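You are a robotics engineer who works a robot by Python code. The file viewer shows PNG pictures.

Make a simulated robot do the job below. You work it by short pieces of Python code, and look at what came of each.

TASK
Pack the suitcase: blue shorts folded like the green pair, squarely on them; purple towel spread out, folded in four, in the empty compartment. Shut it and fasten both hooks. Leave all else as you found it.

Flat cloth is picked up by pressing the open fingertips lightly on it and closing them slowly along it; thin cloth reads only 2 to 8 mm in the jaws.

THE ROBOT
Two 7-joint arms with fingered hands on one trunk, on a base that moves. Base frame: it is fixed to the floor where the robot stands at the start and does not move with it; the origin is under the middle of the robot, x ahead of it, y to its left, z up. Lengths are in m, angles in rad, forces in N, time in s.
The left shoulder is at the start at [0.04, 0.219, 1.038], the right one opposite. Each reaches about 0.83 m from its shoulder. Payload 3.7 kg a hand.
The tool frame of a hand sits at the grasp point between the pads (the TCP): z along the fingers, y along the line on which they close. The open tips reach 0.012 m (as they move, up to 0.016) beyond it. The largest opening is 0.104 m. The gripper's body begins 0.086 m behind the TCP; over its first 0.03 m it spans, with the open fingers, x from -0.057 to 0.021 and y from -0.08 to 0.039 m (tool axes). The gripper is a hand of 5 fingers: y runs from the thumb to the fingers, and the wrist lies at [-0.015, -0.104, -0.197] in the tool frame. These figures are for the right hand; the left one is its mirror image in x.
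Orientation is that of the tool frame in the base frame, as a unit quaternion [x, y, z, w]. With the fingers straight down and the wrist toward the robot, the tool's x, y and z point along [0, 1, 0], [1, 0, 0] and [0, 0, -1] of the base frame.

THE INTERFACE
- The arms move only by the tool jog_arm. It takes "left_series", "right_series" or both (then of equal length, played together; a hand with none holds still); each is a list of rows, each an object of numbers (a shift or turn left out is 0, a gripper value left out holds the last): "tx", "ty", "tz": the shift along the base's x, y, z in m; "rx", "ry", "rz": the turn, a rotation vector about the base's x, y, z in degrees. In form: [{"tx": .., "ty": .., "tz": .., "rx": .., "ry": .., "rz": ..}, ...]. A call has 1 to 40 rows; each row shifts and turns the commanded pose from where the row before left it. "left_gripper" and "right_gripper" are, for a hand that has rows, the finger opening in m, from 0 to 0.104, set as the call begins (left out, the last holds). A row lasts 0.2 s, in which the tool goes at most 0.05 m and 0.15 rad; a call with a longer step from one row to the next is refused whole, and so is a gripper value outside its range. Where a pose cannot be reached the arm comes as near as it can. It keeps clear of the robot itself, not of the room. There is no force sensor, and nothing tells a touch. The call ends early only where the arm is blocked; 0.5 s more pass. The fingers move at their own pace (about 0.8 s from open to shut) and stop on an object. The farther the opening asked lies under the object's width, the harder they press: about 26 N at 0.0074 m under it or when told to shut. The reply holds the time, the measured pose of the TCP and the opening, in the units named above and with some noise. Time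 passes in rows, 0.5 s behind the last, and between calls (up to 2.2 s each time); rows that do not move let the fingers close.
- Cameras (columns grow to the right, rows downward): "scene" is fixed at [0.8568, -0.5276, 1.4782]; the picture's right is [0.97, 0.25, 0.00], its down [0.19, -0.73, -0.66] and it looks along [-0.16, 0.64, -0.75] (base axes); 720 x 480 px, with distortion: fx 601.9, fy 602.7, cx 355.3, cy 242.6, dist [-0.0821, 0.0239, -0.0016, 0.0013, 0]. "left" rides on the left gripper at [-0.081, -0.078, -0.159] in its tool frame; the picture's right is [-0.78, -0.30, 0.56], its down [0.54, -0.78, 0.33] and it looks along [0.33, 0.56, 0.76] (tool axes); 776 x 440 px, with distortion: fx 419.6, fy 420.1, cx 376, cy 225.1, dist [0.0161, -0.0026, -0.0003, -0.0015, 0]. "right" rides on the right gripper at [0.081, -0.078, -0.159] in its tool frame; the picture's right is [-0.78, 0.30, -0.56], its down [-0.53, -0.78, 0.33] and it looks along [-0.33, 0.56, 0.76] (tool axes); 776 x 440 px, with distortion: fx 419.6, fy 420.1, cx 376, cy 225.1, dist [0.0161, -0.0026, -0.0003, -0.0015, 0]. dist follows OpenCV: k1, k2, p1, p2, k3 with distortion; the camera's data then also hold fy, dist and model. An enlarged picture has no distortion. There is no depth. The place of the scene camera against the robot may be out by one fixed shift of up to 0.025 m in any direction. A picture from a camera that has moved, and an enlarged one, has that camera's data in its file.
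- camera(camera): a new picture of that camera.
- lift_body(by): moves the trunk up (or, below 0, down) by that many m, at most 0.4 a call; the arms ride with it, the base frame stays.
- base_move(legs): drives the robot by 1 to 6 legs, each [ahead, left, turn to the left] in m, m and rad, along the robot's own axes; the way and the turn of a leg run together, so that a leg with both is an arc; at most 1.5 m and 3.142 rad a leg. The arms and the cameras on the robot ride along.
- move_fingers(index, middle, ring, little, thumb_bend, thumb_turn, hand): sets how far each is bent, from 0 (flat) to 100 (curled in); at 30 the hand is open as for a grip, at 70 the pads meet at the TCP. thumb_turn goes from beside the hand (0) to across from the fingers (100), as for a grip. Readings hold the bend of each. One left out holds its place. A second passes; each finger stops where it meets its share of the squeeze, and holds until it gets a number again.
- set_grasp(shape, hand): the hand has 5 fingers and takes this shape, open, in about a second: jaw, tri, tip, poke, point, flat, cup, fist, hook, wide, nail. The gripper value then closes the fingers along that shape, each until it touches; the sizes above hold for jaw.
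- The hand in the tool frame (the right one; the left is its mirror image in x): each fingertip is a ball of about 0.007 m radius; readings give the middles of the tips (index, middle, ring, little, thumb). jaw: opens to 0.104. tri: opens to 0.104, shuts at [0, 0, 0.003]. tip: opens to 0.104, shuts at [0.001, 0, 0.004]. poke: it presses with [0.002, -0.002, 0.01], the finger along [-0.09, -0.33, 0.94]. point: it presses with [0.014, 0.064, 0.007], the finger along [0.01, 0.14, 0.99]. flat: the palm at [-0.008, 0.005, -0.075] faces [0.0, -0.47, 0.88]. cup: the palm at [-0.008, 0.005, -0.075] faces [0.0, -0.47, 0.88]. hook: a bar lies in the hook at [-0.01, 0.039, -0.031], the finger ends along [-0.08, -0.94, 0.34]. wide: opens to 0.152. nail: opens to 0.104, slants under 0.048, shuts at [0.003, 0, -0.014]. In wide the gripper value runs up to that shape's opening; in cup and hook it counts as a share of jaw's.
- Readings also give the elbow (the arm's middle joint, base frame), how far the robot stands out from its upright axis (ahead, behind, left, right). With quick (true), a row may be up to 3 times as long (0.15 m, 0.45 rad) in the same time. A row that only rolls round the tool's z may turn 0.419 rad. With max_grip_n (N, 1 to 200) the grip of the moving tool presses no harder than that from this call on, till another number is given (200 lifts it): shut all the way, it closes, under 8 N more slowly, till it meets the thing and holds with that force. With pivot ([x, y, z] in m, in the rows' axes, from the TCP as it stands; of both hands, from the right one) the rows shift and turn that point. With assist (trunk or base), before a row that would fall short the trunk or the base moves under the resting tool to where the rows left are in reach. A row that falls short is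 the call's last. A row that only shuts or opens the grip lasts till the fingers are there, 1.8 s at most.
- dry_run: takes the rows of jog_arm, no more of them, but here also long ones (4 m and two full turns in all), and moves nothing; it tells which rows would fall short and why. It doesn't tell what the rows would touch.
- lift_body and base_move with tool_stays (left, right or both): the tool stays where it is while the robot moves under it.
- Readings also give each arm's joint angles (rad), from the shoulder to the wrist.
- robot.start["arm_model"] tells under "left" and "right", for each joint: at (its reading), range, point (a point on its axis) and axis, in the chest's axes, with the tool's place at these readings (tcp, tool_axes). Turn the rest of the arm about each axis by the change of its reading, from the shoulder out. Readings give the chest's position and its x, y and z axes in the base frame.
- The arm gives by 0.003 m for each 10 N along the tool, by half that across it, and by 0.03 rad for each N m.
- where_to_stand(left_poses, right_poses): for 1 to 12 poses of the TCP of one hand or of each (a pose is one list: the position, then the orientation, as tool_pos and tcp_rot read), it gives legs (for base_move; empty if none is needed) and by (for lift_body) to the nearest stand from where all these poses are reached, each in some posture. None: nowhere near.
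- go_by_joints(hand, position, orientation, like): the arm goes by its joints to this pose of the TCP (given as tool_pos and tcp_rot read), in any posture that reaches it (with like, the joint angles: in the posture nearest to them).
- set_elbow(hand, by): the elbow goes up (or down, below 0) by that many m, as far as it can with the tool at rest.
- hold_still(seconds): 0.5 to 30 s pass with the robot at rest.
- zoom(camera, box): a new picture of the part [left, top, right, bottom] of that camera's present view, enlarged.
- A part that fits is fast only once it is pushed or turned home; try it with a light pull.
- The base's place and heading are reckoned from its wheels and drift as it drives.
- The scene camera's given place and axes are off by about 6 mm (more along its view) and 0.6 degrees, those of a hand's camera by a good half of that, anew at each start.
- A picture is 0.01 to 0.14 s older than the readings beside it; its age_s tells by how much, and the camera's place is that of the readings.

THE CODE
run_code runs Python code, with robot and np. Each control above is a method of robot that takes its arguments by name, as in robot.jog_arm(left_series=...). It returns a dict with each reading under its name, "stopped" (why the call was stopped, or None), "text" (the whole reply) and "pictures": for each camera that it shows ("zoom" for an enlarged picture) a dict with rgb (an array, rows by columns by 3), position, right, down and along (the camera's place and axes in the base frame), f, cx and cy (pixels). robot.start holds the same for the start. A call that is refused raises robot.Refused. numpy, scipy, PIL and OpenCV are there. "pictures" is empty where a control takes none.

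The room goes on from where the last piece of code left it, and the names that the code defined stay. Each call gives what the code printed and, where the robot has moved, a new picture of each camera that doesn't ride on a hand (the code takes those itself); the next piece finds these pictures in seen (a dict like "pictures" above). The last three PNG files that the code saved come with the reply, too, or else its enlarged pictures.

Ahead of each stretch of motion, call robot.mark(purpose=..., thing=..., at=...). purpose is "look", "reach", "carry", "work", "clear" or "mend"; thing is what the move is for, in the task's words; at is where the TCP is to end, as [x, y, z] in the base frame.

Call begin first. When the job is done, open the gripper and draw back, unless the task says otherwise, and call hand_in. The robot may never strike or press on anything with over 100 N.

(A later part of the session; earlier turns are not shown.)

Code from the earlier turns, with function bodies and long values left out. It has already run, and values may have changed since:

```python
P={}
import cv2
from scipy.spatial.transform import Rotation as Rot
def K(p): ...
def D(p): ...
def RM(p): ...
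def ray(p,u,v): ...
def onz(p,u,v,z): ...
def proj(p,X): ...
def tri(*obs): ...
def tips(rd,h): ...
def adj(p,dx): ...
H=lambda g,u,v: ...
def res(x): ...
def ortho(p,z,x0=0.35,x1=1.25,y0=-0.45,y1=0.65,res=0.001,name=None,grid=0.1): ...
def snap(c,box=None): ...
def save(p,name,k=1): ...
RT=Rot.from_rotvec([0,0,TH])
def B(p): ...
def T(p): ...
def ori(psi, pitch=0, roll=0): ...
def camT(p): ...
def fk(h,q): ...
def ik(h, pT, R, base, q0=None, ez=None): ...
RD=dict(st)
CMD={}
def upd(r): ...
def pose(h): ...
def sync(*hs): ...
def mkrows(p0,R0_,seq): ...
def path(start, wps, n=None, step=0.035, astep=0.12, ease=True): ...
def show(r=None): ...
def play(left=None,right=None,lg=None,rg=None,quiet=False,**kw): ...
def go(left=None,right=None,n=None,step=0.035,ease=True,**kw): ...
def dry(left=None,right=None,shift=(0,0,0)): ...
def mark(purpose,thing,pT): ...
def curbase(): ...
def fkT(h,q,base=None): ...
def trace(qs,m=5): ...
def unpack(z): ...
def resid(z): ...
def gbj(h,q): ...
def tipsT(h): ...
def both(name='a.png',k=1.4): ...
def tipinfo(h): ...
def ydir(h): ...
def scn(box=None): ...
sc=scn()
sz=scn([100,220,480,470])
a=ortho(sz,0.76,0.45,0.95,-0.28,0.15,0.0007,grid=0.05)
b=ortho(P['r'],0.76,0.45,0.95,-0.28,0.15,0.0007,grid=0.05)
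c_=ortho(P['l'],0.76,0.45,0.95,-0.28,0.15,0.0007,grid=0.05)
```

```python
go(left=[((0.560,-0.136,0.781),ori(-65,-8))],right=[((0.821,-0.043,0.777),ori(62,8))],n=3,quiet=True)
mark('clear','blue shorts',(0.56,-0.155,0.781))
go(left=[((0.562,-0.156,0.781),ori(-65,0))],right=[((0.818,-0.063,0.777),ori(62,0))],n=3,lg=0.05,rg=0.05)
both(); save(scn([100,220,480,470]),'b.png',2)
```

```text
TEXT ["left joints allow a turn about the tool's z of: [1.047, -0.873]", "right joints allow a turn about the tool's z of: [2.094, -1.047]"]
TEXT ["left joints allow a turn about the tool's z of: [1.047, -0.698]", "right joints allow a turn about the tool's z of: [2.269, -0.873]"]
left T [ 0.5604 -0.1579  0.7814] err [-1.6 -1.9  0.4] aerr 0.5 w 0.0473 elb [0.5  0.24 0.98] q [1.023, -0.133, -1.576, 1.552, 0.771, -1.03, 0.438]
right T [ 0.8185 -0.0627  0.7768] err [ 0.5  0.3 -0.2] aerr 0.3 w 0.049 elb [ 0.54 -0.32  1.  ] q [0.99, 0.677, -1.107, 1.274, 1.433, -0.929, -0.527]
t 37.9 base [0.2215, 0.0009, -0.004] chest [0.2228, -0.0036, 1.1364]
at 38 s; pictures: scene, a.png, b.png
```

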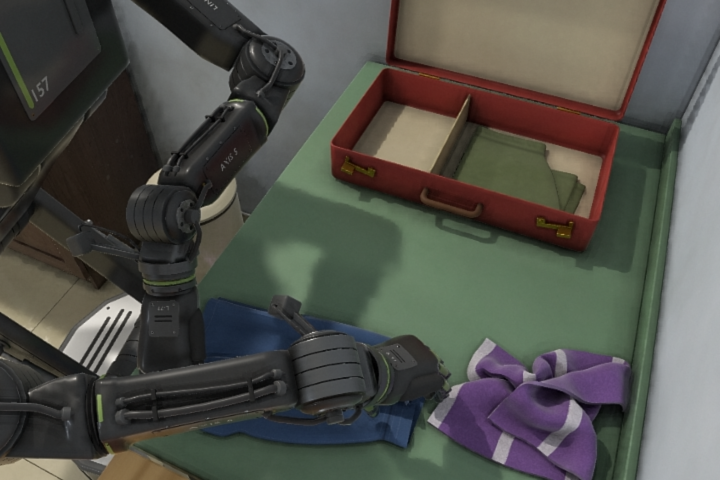

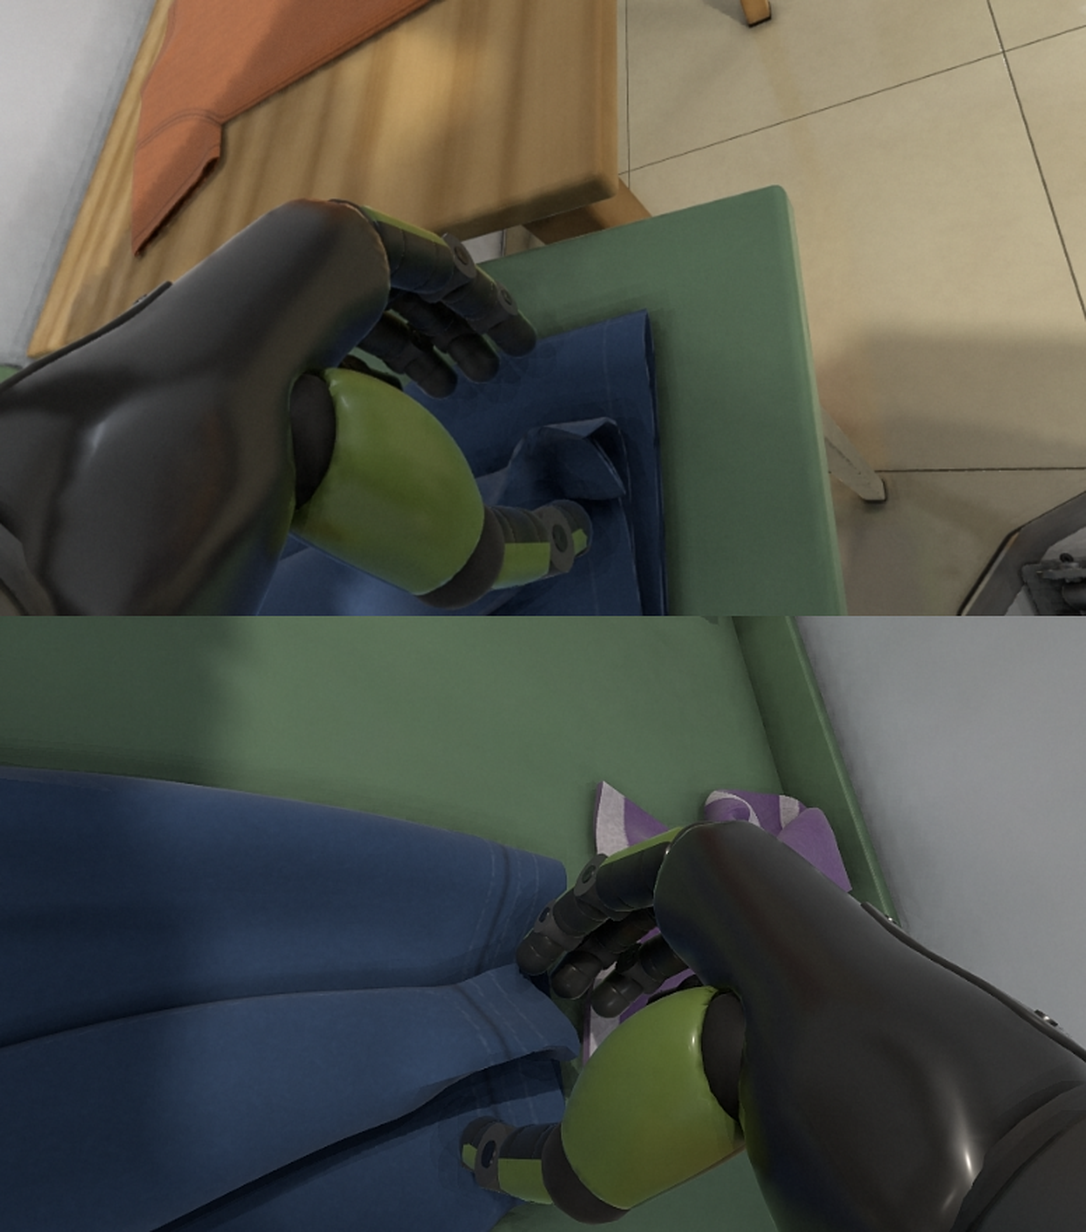

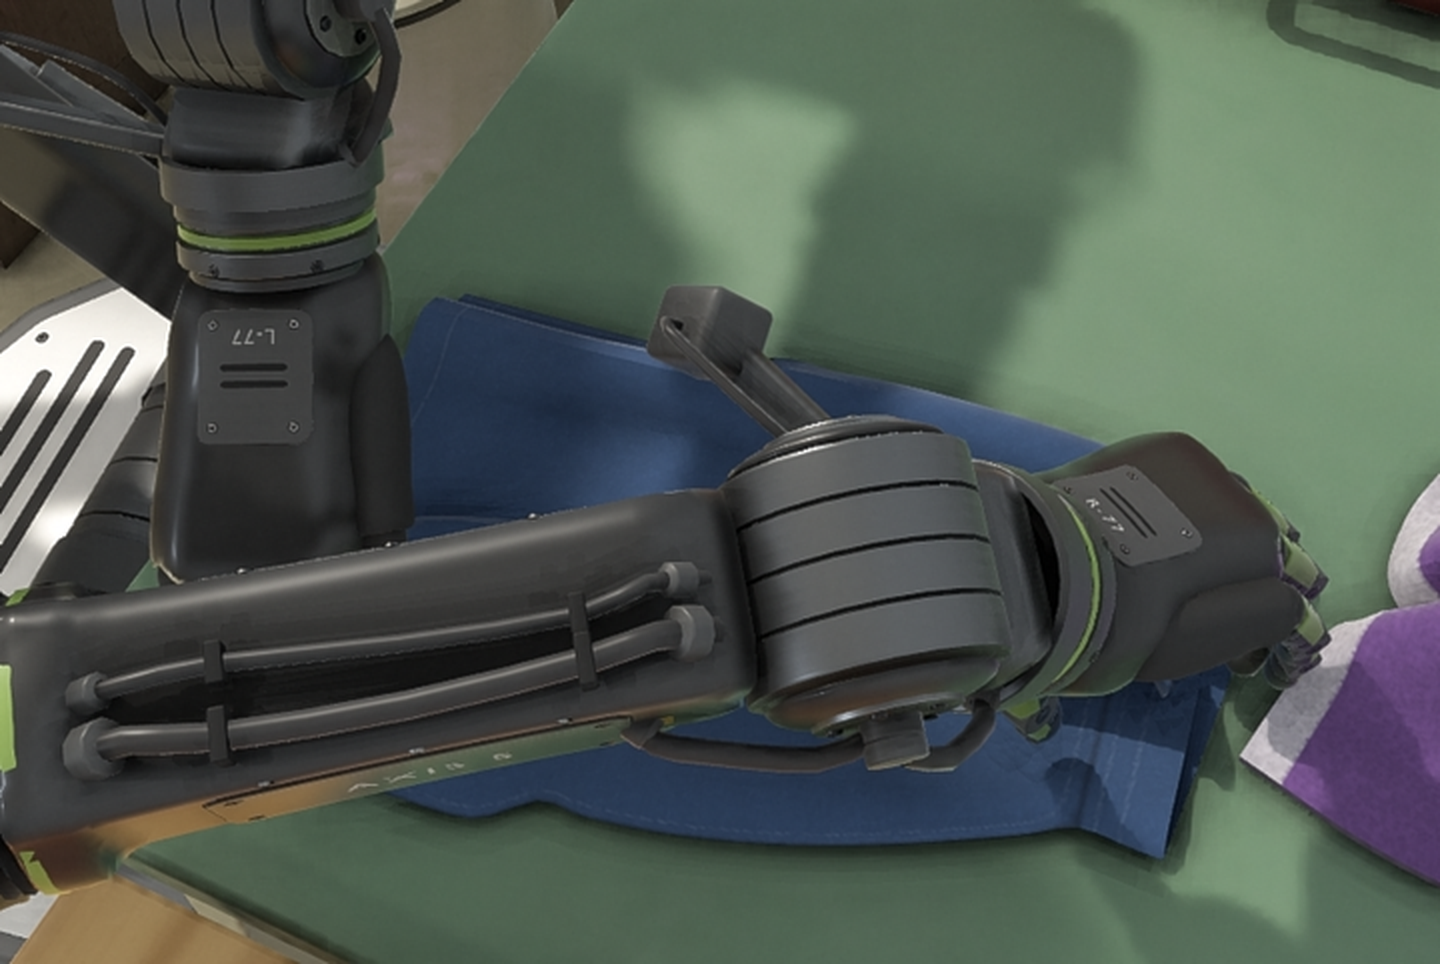

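```python
for z in (0.758,0.768):
    print(z,'hem corner',onz(P['l'],623/1.4,497/1.4,z).round(3),'crest',onz(P['l'],610/1.4,420/1.4,z).round(3),'low corner',onz(P['l'],648/1.4,311/1.4,z).round(3))
    print('waist seam',onz(P['r'],455/1.4,368/1.4,z).round(3),onz(P['r'],515/1.4,346/1.4,z).round(3),'crest',onz(P['r'],575/1.4,442/1.4,z).round(3),'mid seam',onz(P['r'],0,427/1.4,z).round(3),'mid crest',onz(P['r'],165/1.4,613/1.4,z).round(3))
print(tipsT('left').round(3),tipsT('right').round(3))
def bright(p,g=1.8): return np.clip((p['rgb'] if isinstance(p,dict) else p)*float(g),0,255).astype('u1')
save(np.vstack([bright(snap('left',[280,220,560,440])),bright(snap('right',[250,170,510,380]))]),'a.png',1.4)
```

```text
0.758 hem corner [ 0.539 -0.136  0.758] crest [ 0.544 -0.161  0.758] low corner [ 0.529 -0.199  0.758]
waist seam [ 0.805 -0.039  0.758] [ 0.832 -0.029  0.758] crest [ 0.855 -0.066  0.758] mid seam [ 0.688 -0.059  0.758] mid crest [ 0.724 -0.103  0.758]
0.768 hem corner [ 0.535 -0.135  0.768] crest [ 0.539 -0.159  0.768] low corner [ 0.525 -0.195  0.768]
waist seam [ 0.8   -0.042  0.768] [ 0.825 -0.032  0.768] crest [ 0.847 -0.067  0.768] mid seam [ 0.69  -0.061  0.768] mid crest [ 0.723 -0.103  0.768]
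[[ 0.569 -0.189  0.777]
 [ 0.584 -0.183  0.778]
 [ 0.599 -0.177  0.781]
 [ 0.614 -0.171  0.793]
 [ 0.547 -0.128  0.778]] [[ 0.828 -0.031  0.773]
 [ 0.844 -0.04   0.773]
 [ 0.857 -0.048  0.777]
 [ 0.873 -0.053  0.789]
 [ 0.803 -0.093  0.774]]
at 38 s; pictures: a.png
```

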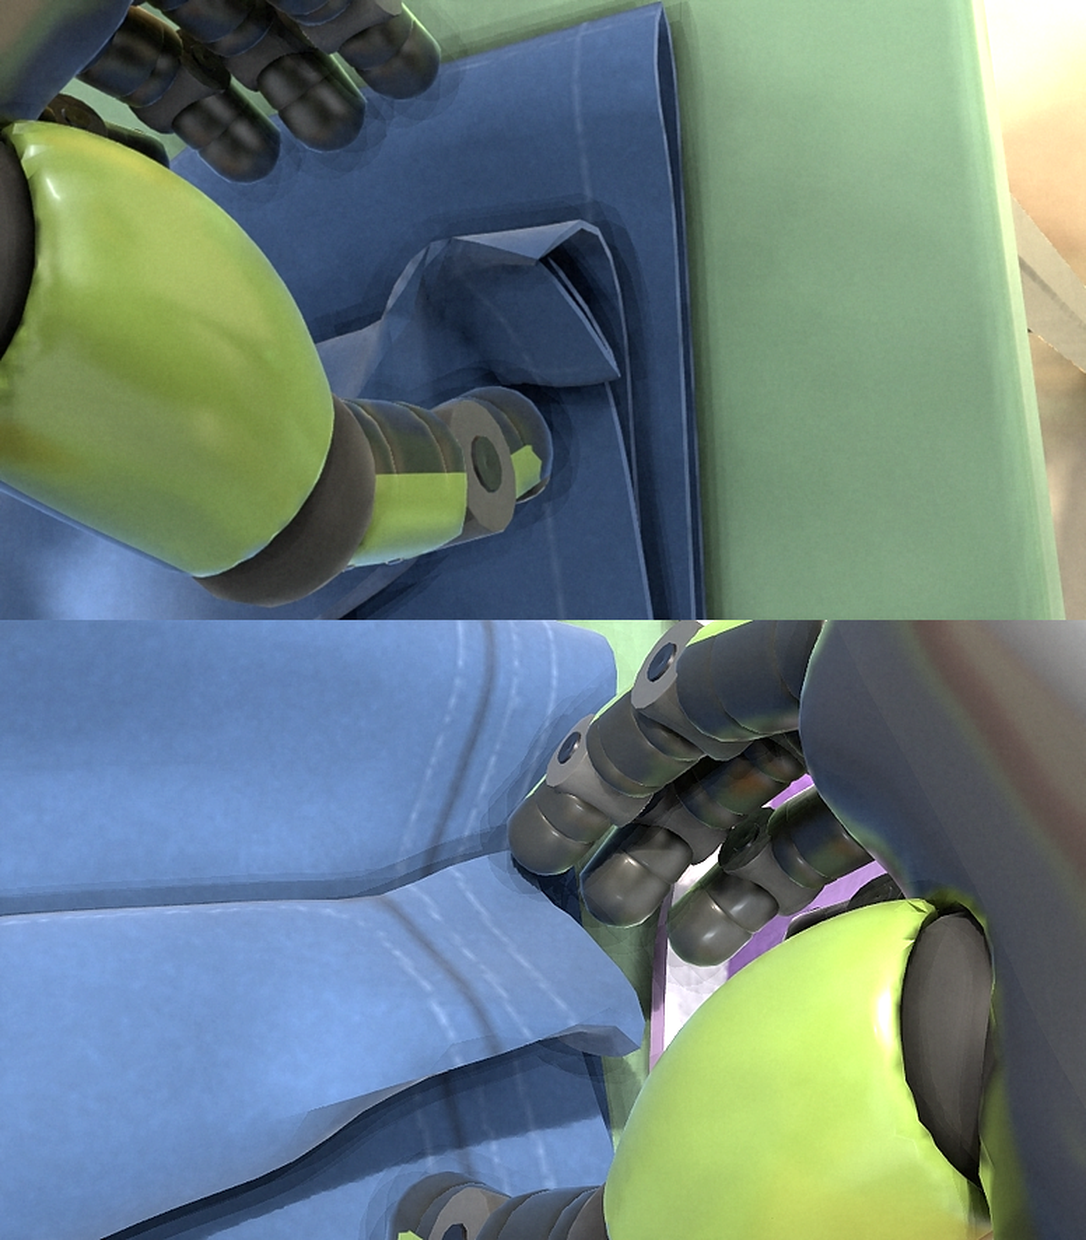

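```python
def at(tip,off,R): return (np.array(tip,float)-(RT.inv()*R).apply(off),R)
thL=[0.0005,-0.033,0.0034]; ixR=[0.0068,0.0318,0.0045]
RL=ori(-65,12); RR=ori(68,-12)
Lw=[at((0.549,-0.122,0.7635),thL,RL),at((0.548,-0.165,0.7625),thL,RL)]
Rw=[at((0.814,-0.026,0.7615),ixR,RR),at((0.817,-0.075,0.7605),ixR,RR)]
_=dry(Lw+[at((0.546,-0.205,0.762),thL,RL)],Rw+[at((0.822,-0.12,0.76),ixR,RR)])
mark('mend','blue shorts, smooth the side seam out',(0.56,-0.23,0.775))
go(left=Lw,right=Rw,n=8)
save(np.vstack([bright(snap('left'),1.5),bright(snap('right'),1.5)]),'a.png',1.4)
```

```text
every row is in reach
left fingertips at the last pose, as now bent (base frame): [[0.517, -0.352, 0.775], [0.534, -0.347, 0.775], [0.549, -0.343, 0.78], [0.564, -0.337, 0.791], [0.506, -0.289, 0.763]]
right fingertips at the last pose, as now bent (base frame): [[0.794, -0.247, 0.76], [0.809, -0.256, 0.76], [0.823, -0.264, 0.764], [0.839, -0.267, 0.775], [0.766, -0.306, 0.775]]
TEXT ["left joints allow a turn about the tool's z of: [1.222, -0.524]", "right joints allow a turn about the tool's z of: [2.793, -0.698]"]
left T [ 0.5593 -0.1948  0.7727] err [-1.6 -1.   0. ] aerr 0.4 w 0.0478 elb [0.48 0.23 0.95] q [0.908, -0.129, -1.59, 1.536, 0.539, -0.827, 0.499]
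right T [ 0.8118 -0.1055  0.771 ] err [-0.2  0.  -0.5] aerr 0.3 w 0.0496 elb [ 0.55 -0.32  1.02] q [1.08, 0.661, -1.19, 1.173, 1.454, -1.117, -0.648]
t 39.9 base [0.2215, 0.0009, -0.004] chest [0.2225, -0.0035, 1.1373]
at 40 s; pictures: scene, a.png
```

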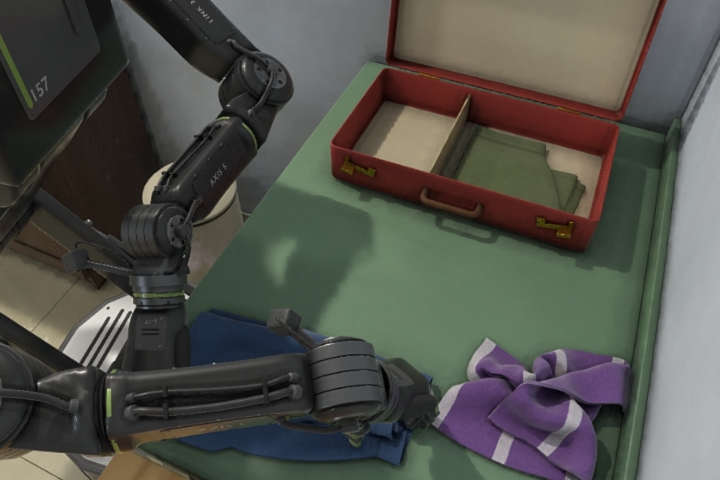

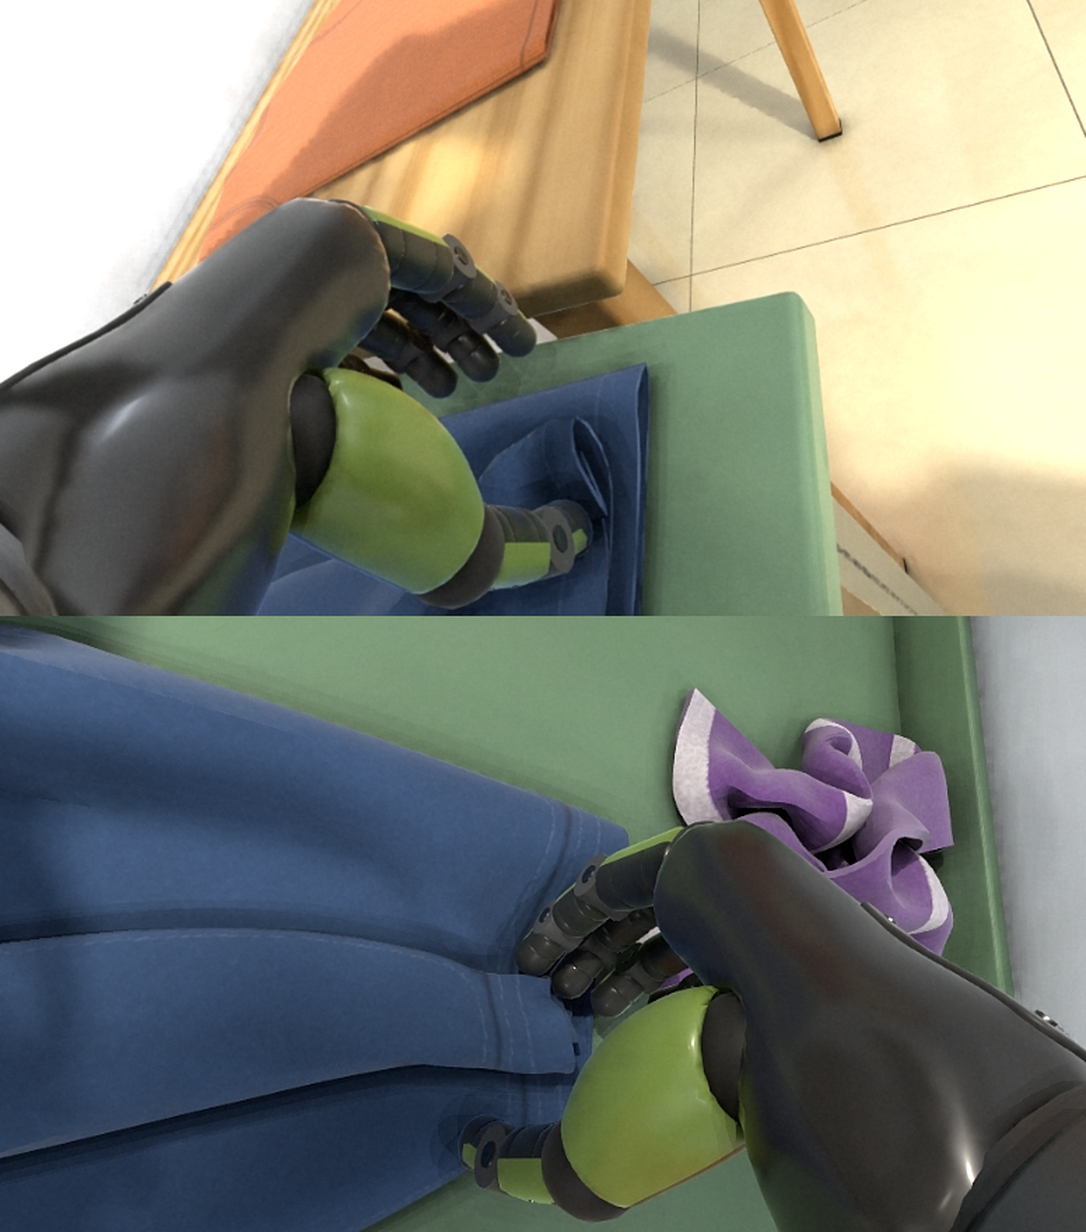

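```python
Lw=[at((0.548,-0.167,0.770),thL,RL),at((0.547,-0.197,0.770),thL,RL)]
Rw=[at((0.815,-0.077,0.768),ixR,RR),at((0.815,-0.112,0.768),ixR,RR)]
go(left=Lw,right=Rw,n=6)
save(np.vstack([bright(snap('left'),1.2),bright(snap('right'),1.5)]),'a.png',1.4)
```

```text
TEXT ["left joints allow a turn about the tool's z of: [0.873, -0.349]", "right joints allow a turn about the tool's z of: [2.967, -0.698]"]
left T [ 0.5585 -0.2276  0.7802] err [-1.4 -1.8  0. ] aerr 0.3 w 0.05 elb [0.47 0.2  0.95] q [0.906, -0.232, -1.581, 1.436, 0.543, -0.834, 0.494]
right T [ 0.8101 -0.1422  0.7787] err [ 0.1  0.3 -0.3] aerr 0.2 w 0.0496 elb [ 0.54 -0.34  1.03] q [1.068, 0.737, -1.157, 1.194, 1.489, -1.143, -0.709]
t 41.7 base [0.2215, 0.0009, -0.004] chest [0.2226, -0.0036, 1.1373]
at 42 s; pictures: scene, a.png
```

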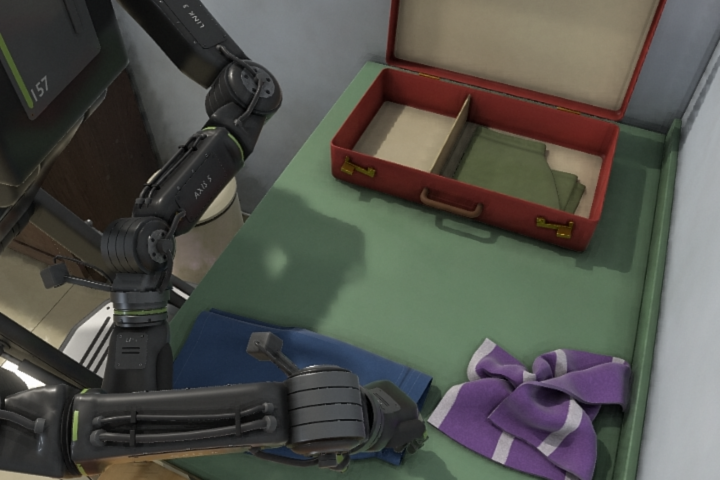

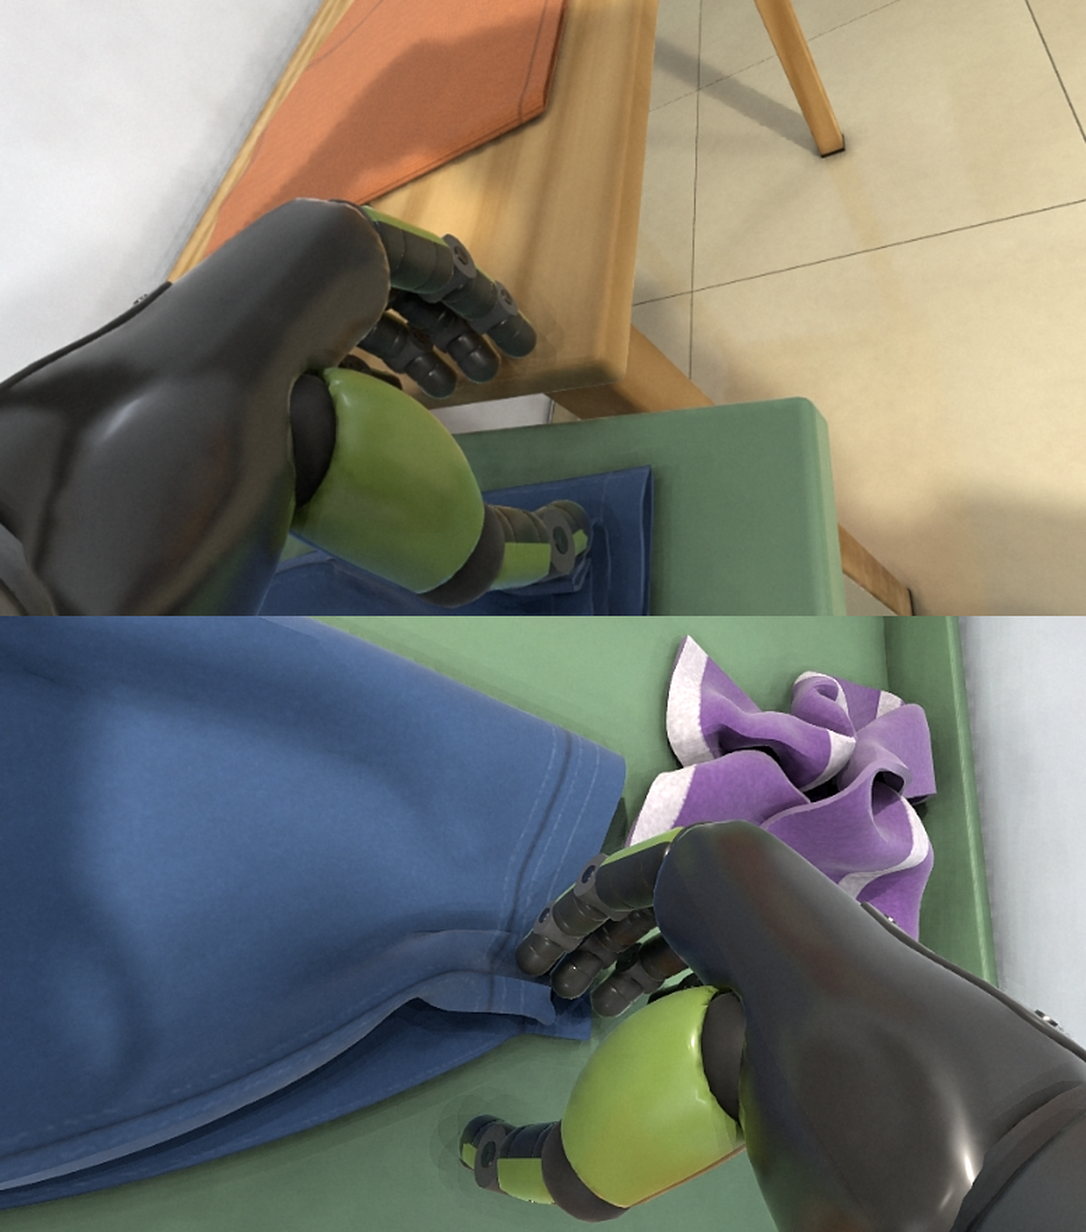

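```python
Lw=[at((0.546,-0.224,0.769),thL,RL)]
Rw=[at((0.815,-0.145,0.767),ixR,RR)]
_=dry(Lw,Rw)
go(left=Lw,right=Rw,n=4,quiet=True)
mark('clear','blue shorts',(0.57,-0.2,0.86))
go(left=[((0.558,-0.245,0.805),ori(-65,8)),((0.57,-0.19,0.865),ori(-55,0))],right=[((0.808,-0.19,0.80),ori(66,-8)),((0.78,-0.27,0.88),ori(50,0))],n=6)
save(np.vstack([bright(snap('left'),1.2),bright(snap('right'),1.5)]),'a.png',1.4)
```

```text
every row is in reach
left fingertips at the last pose, as now bent (base frame): [[0.514, -0.371, 0.782], [0.531, -0.366, 0.782], [0.546, -0.362, 0.786], [0.561, -0.357, 0.799], [0.503, -0.308, 0.77]]
right fingertips at the last pose, as now bent (base frame): [[0.783, -0.271, 0.767], [0.798, -0.28, 0.767], [0.812, -0.287, 0.771], [0.828, -0.291, 0.782], [0.756, -0.328, 0.782]]
TEXT ["left joints allow a turn about the tool's z of: [0.524, 0.0]", "right joints allow a turn about the tool's z of: [3.142, -0.698]"]
TEXT ["left joints allow a turn about the tool's z of: [1.047, -0.349]", "right joints allow a turn about the tool's z of: [3.491, -2.269]"]
left T [ 0.5698 -0.1915  0.8657] err [-0.2 -1.5  0.7] aerr 0.2 w 0.05 elb [0.52 0.2  1.03] q [1.216, -0.269, -1.525, 1.545, 0.813, -1.192, 0.719]
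right T [ 0.7806 -0.2701  0.8799] err [ 0.6 -0.1 -0.1] aerr 0.1 w 0.0496 elb [ 0.44 -0.45  1.08] q [0.991, 1.227, -0.995, 1.513, 1.717, -1.023, -0.579]
t 44.7 base [0.2215, 0.0009, -0.004] chest [0.2223, -0.0045, 1.1373]
at 45 s; pictures: scene, a.png
```

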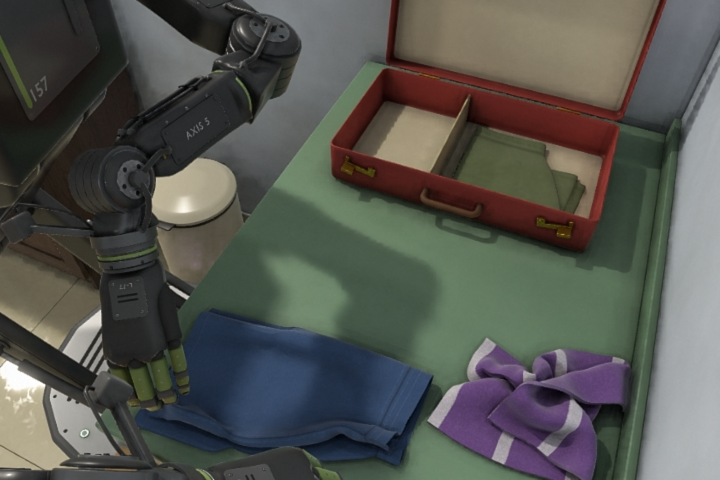

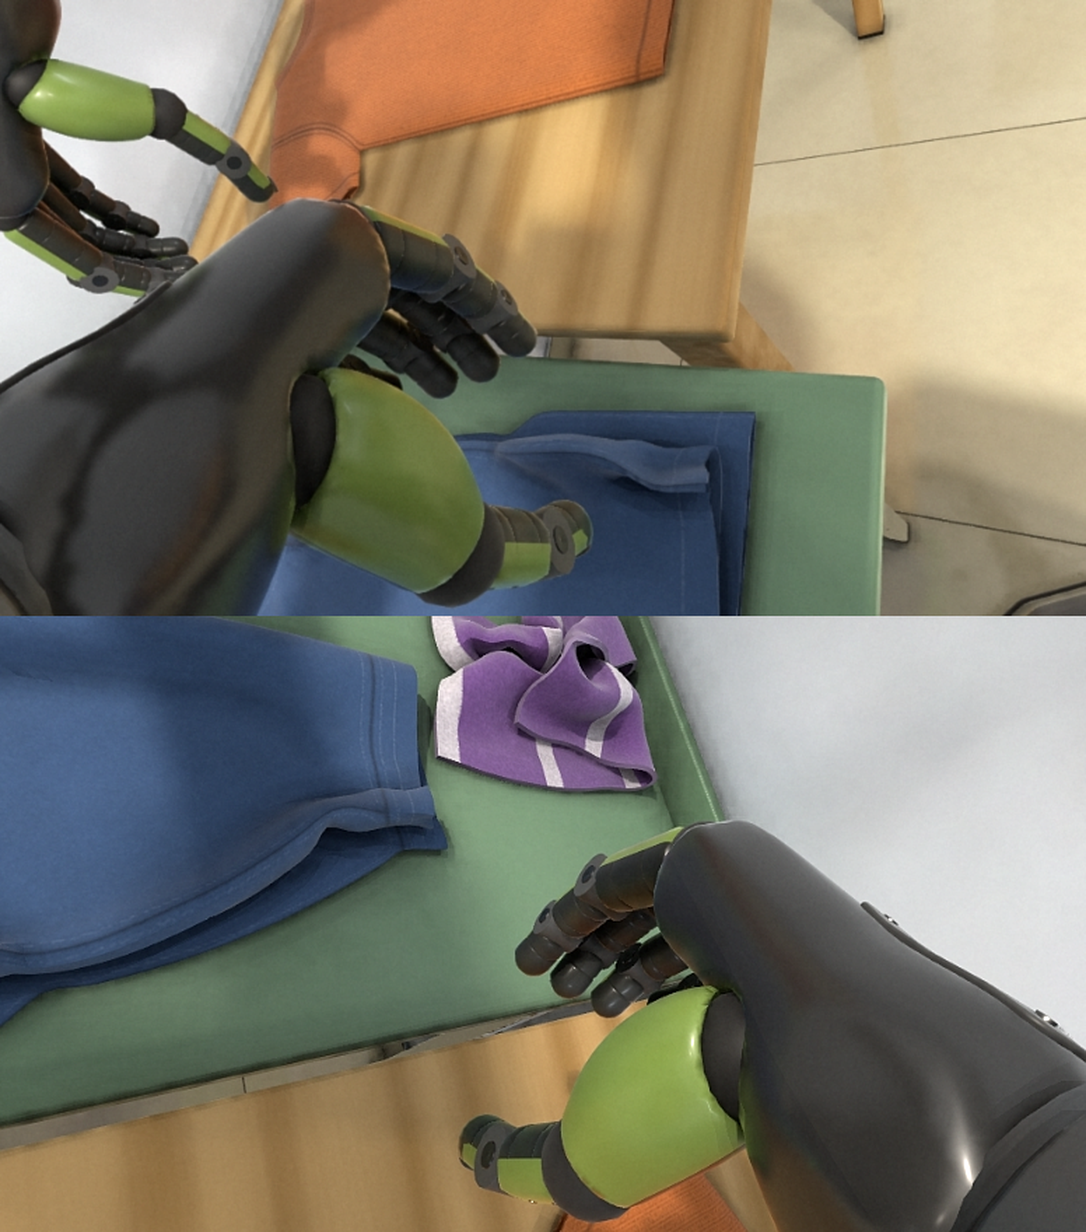

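```python
sz=scn([110,280,450,480]); save(bright(sz,1.5),'a.png',2)
save(np.vstack([bright(snap('left',[300,260,560,400]),1.5),bright(snap('right',[80,60,340,260]),1.5)]),'b.png',1.5)
save(bright(ortho(scn(),0.757,0.47,0.92,-0.27,0.08,0.0005,grid=0.05),1.4),'o.png')
```

```text
at 45 s; pictures: a.png, b.png, o.png
```

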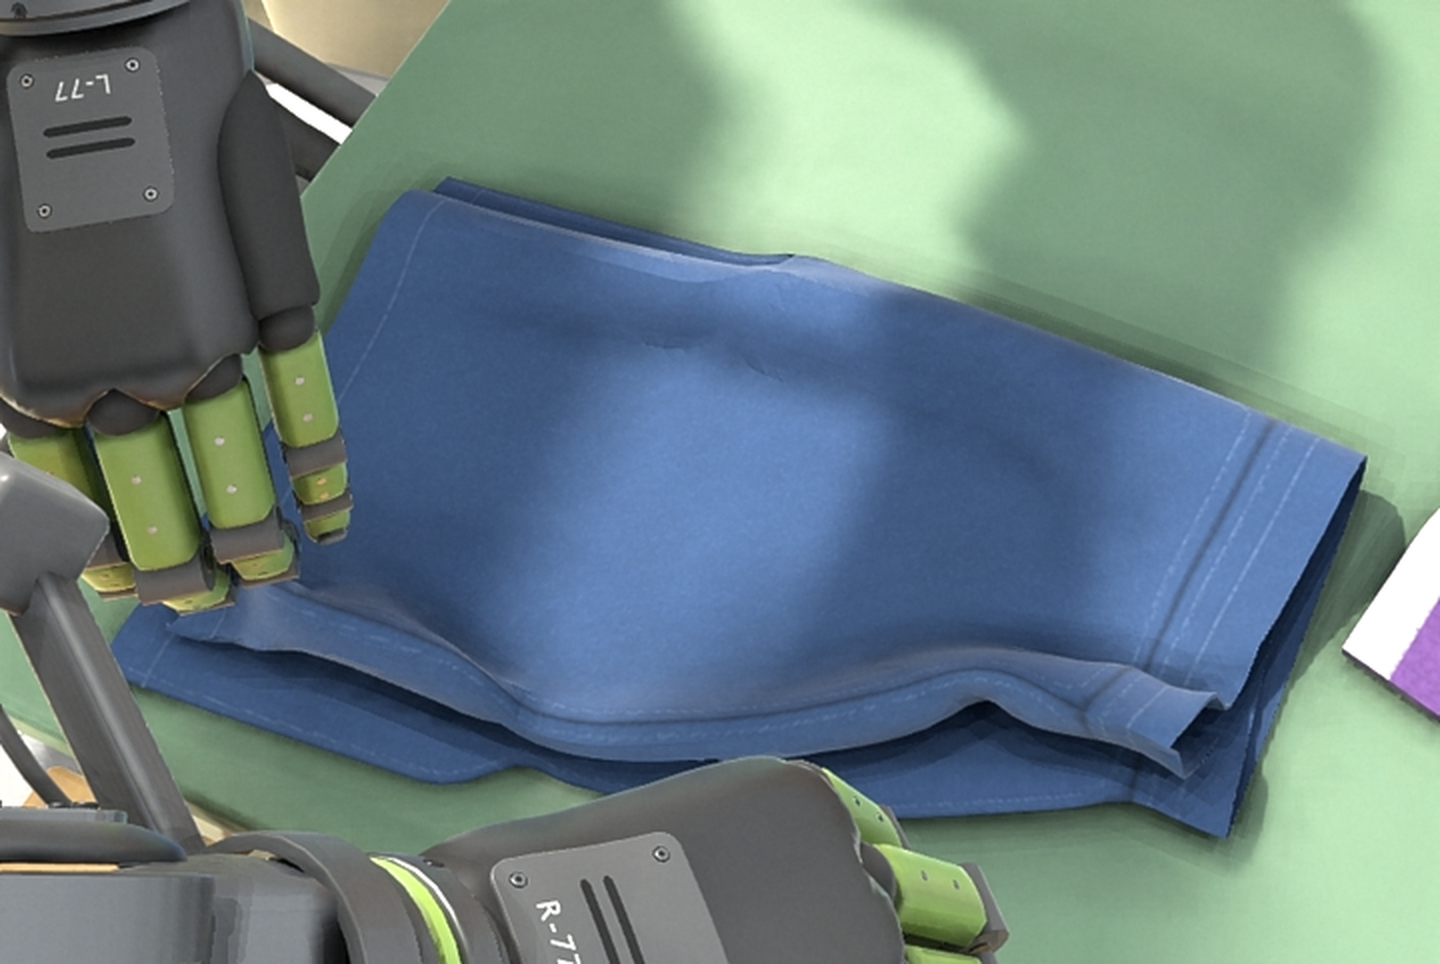

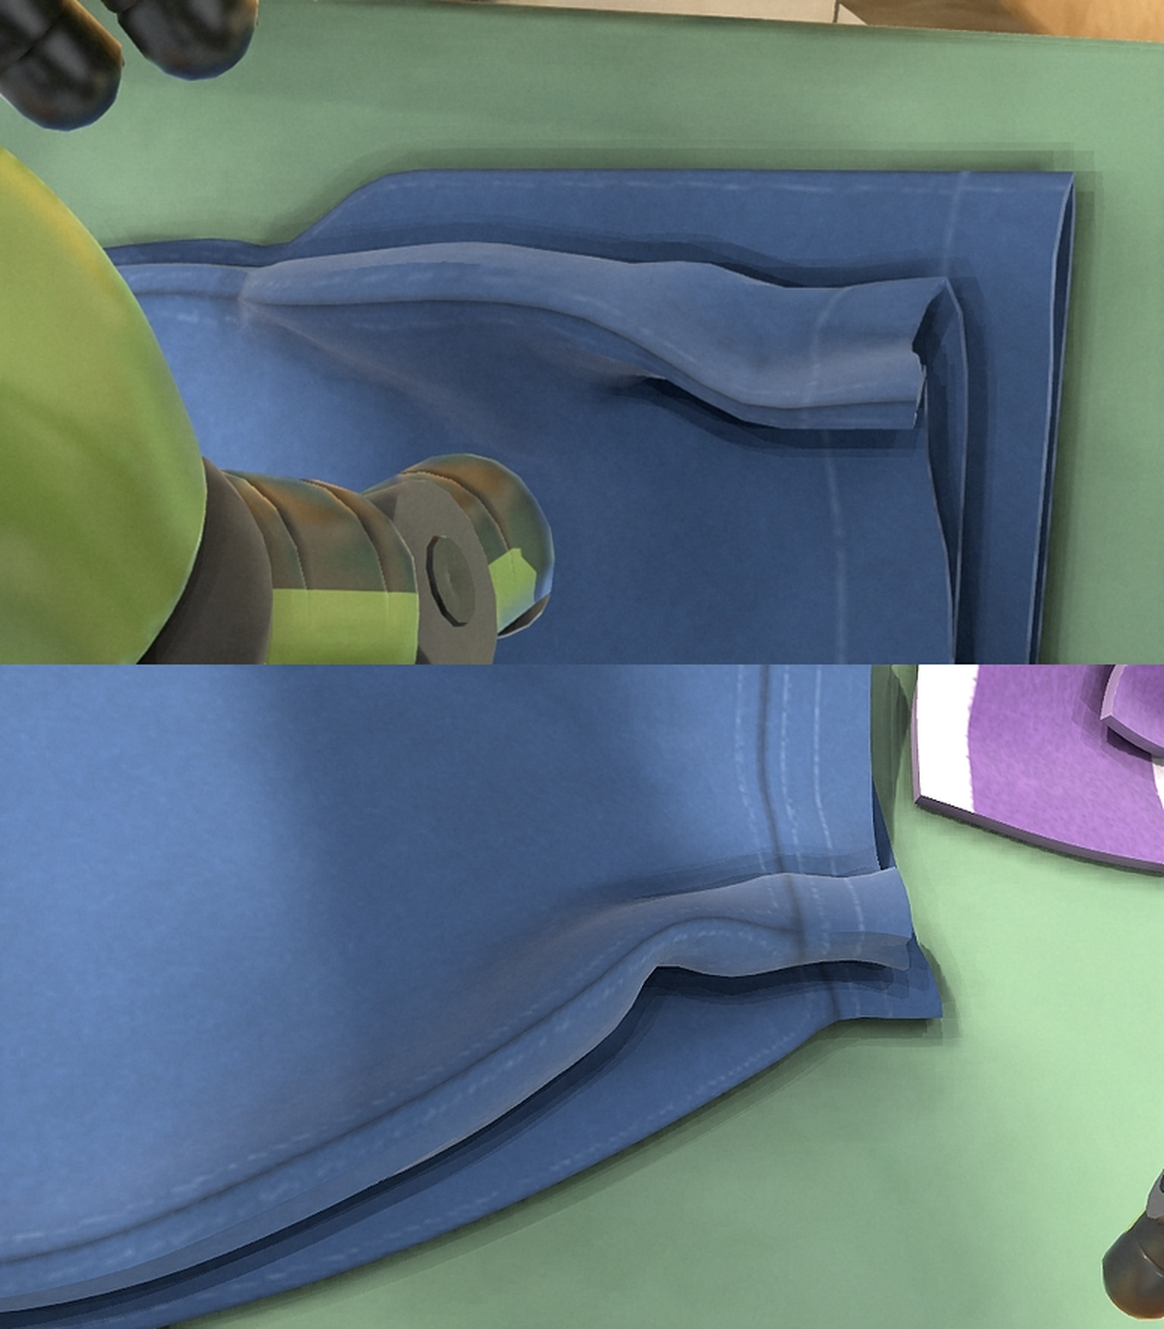

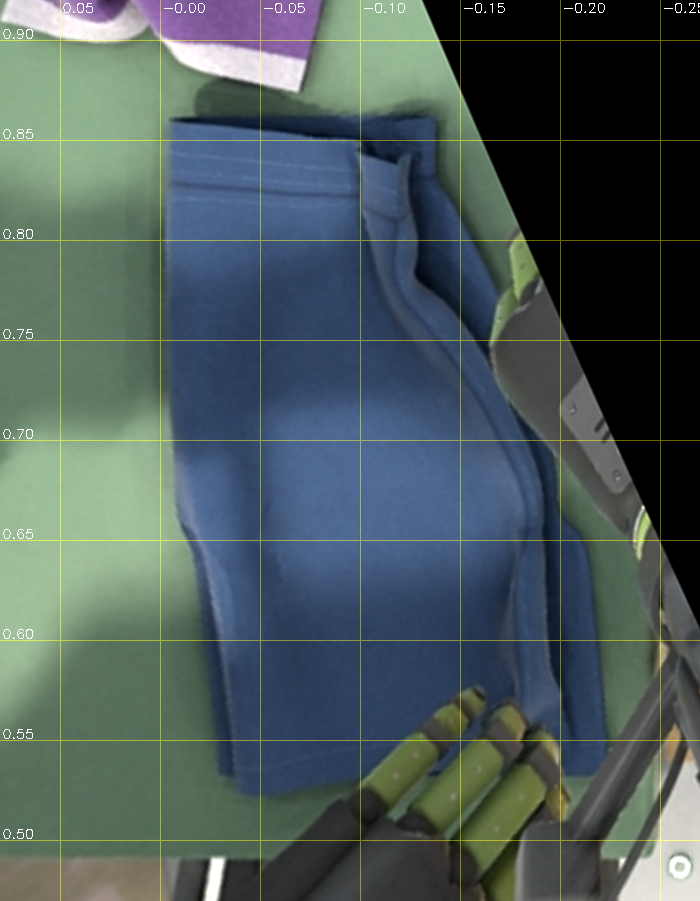

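```python
def pair(c,head,sp=0.12,de=10,ro=12,pitch=2):
    Rh=Rot.from_euler('z',head,degrees=True); c=np.array(c,float); out=[]
    Rp=RT*Rh*Rot.from_euler('y',-pitch,degrees=True)*RT.inv()
    for sg in(1,-1):
        out.append((c+Rh.apply([0,sg*sp/2,0]),Rp*ori(-sg*de,0,-sg*ro)))
    return out
def rel(w,base):
    # express a pose meant for a future stand in terms of the present one
    cb=curbase(); Rd=Rot.from_euler('z',cb[2]-base[2],degrees=True)
    p=Rd.apply(np.array(w[0])-[base[0],base[1],base[3]])+[cb[0],cb[1],cb[3]]
    return (p,Rd*w[1])
def dry2(ws,base=None):
    Lw=[w[0] for w in ws]; Rw=[w[1] for w in ws]
    if base: Lw=[rel(w,base) for w in Lw]; Rw=[rel(w,base) for w in Rw]
    return dryq(Lw,Rw)
def dryq(left=None,right=None):
    a={}
    for h,w in(('left',left),('right',right)):
        if w: a[h+'_series']=mkrows(*CMD[h],w)
    r=robot.dry_run(**a); t=[ln for ln in r['text'].split('\n') if 'fingertips' not in ln]; print(t); return r
print(curbase())
for de,ro in [(10,12),(15,12),(20,12),(10,18),(15,18),(25,15),(5,10)]:
    print(de,ro,end=' ')
    r=dry2([pair((0.66,-0.10,0.85),0,0.16,de,ro),pair((0.66,-0.102,0.765),0,0.12,de,ro),pair((0.66,-0.102,0.99),0,0.12,de,ro)])
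print(r.keys())
```

```text
(np.float64(0.22026707320698016), np.float64(0.030330784045765204), np.float64(8.77081688194767), np.float64(1.1373))
10 12 ['every row is in reach']
15 12 ['every row is in reach']
20 12 ['every row is in reach']
10 18 ['every row is in reach']
15 18 ['every row is in reach']
25 15 ['every row is in reach']
5 10 ['every row is in reach']
dict_keys(['stopped', 'text', 'every row is in reach', 'left fingertips at the last pose, as now bent (base frame)', 'right fingertips at the last pose, as now bent (base frame)', 'pictures'])
at 45 s; pictures: scene
```

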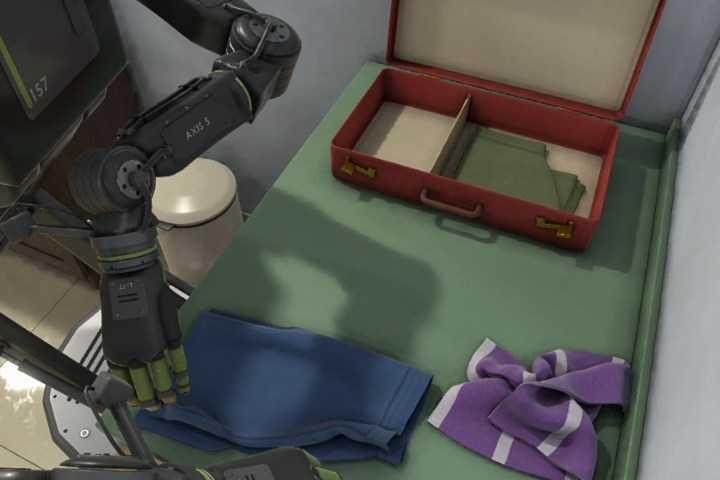

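```python
for sp,de,ro in [(0.12,0,0),(0.16,0,0),(0.04,0,0),(0.12,5,5)]:
    print(sp,de,ro,end=' ')
    r=dry2([pair((0.66,-0.10,0.85),0,0.22,de,ro),pair((0.66,-0.102,0.765),0,sp,de,ro)])
def campos(h,w): return w[0]+(RT.inv()*w[1]).apply([0.081 if h=='right' else -0.081,-0.078,-0.159])
for de,ro in [(10,12),(15,12),(12,15)]:
    w=pair((0.66,-0.102,0.765),0,0.12,de,ro); print(de,ro,campos('left',w[0]).round(3),campos('right',w[1]).round(3))
for base in [(0.33,0.14,35,1.137),(0.33,0.16,45,1.137),(0.32,0.15,30,1.137),(0.30,0.15,40,1.137)]:
    print(base)
    r=dry2([pair((0.72,0.1,1.0),30),pair((0.865,0.3,1.02),80),pair((0.865,0.50,0.98),90,pitch=10),pair((0.865,0.42,0.89),90,pitch=20),pair((0.865,0.36,0.82),90,pitch=30)],base)
```

```text
0.12 0 0 ['every row is in reach']
0.16 0 0 ['every row is in reach']
0.04 0 0 ['every row is in reach']
0.12 5 5 ['every row is in reach']
10 12 [ 0.569 -0.074  0.934] [ 0.569 -0.13   0.934]
15 12 [ 0.567 -0.066  0.934] [ 0.567 -0.138  0.934]
12 15 [ 0.57  -0.062  0.937] [ 0.57  -0.142  0.937]
(0.33, 0.14, 35, 1.137)
["left hand would fall short: row 5 (row 5: the arm would meet the robot's body; short by 0.003 m and 0.0 rad; the last pose is in reach with the trunk moved by -0.1 m; with assist the robot looks for a place from which the rows are in reach)", 'right hand would fall short: row 3, 4 (row 3: the arm is stretched; short by 0.051 m and 0.052 rad; another posture of the arm reaches the last pose; with assist the robot looks for a place from which the rows are in reach)']
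(0.33, 0.16, 45, 1.137)
['left hand would fall short: row 2, 5 (row 2: joint 2 at its end (1 is at the shoulder); short by 0.032 m and 0.14 rad; no clear posture reaches the last pose from here; it does with the base 0.0 m ahead and -0.1 to the left; it does with the tool turned by [-0.454, 0.14, -0.227] rad about the base axes; with assist the robot looks for a place from which the rows are in reach)', 'right hand would fall short: row 1 (row 1: joint 4 at its end (1 is at the shoulder); short by 0.017 m and 0.052 rad; another posture of the arm reaches the last pose; with assist the robot looks for a place from which the rows are in reach)']
(0.32, 0.15, 30, 1.137)
['right hand would fall short: row 3, 4 (row 3: the arm is stretched; short by 0.091 m and 0.087 rad; another posture of the arm reaches the last pose; with assist the robot looks for a place from which the rows are in reach)']
(0.3, 0.15, 40, 1.137)
['left hand would fall short: row 5 (row 5: joint 2 at its end (1 is at the shoulder); short by 0.075 m and 0.14 rad; no clear posture reaches the last pose from here; it does with the base 0.0 m ahead and -0.1 to the left; it does with the tool turned by [-0.367, -0.279, -0.262] rad about the base axes; with assist the robot looks for a place from which the rows are in reach)', 'right hand would fall short: row 3, 4 (row 3: the arm is stretched; short by 0.054 m and 0.07 rad; another posture of the arm reaches the last pose; with assist the robot looks for a place from which the rows are in reach)']
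at 45 s; pictures: scene
```

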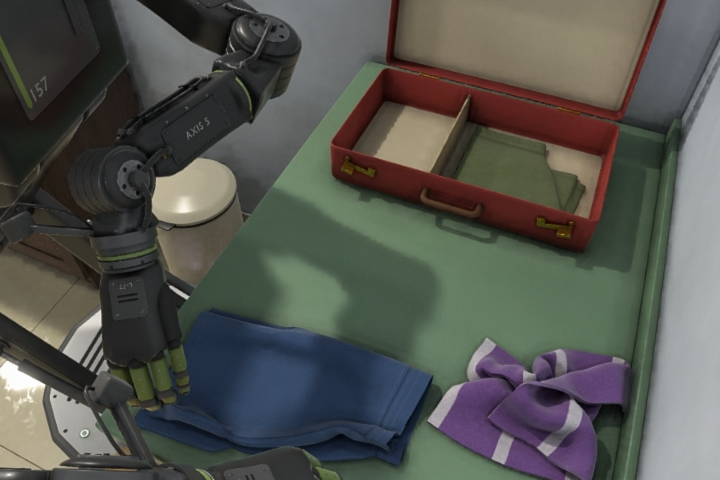

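```python
z=snap('scene',[0,0,240,300]); 
im=bright(z,2.2).copy()
cp=np.array(RD['chest position'])
for dx in (0.10,0.15):
  for dz in (-0.1,-0.2,-0.3):
    pts=proj(z,[cp+[dx,y,dz] for y in(-0.15,0,0.15)])
    for q in pts: cv2.circle(im,tuple(int(v) for v in q),3,(255,255,0) if dx==0.1 else (255,0,0),-1)
    cv2.putText(im,f'{dx},{dz}',tuple(int(v) for v in pts[2]),0,0.4,(0,255,255),1)
save(im,'a.png',2)
```

```text
at 45 s; pictures: a.png
```

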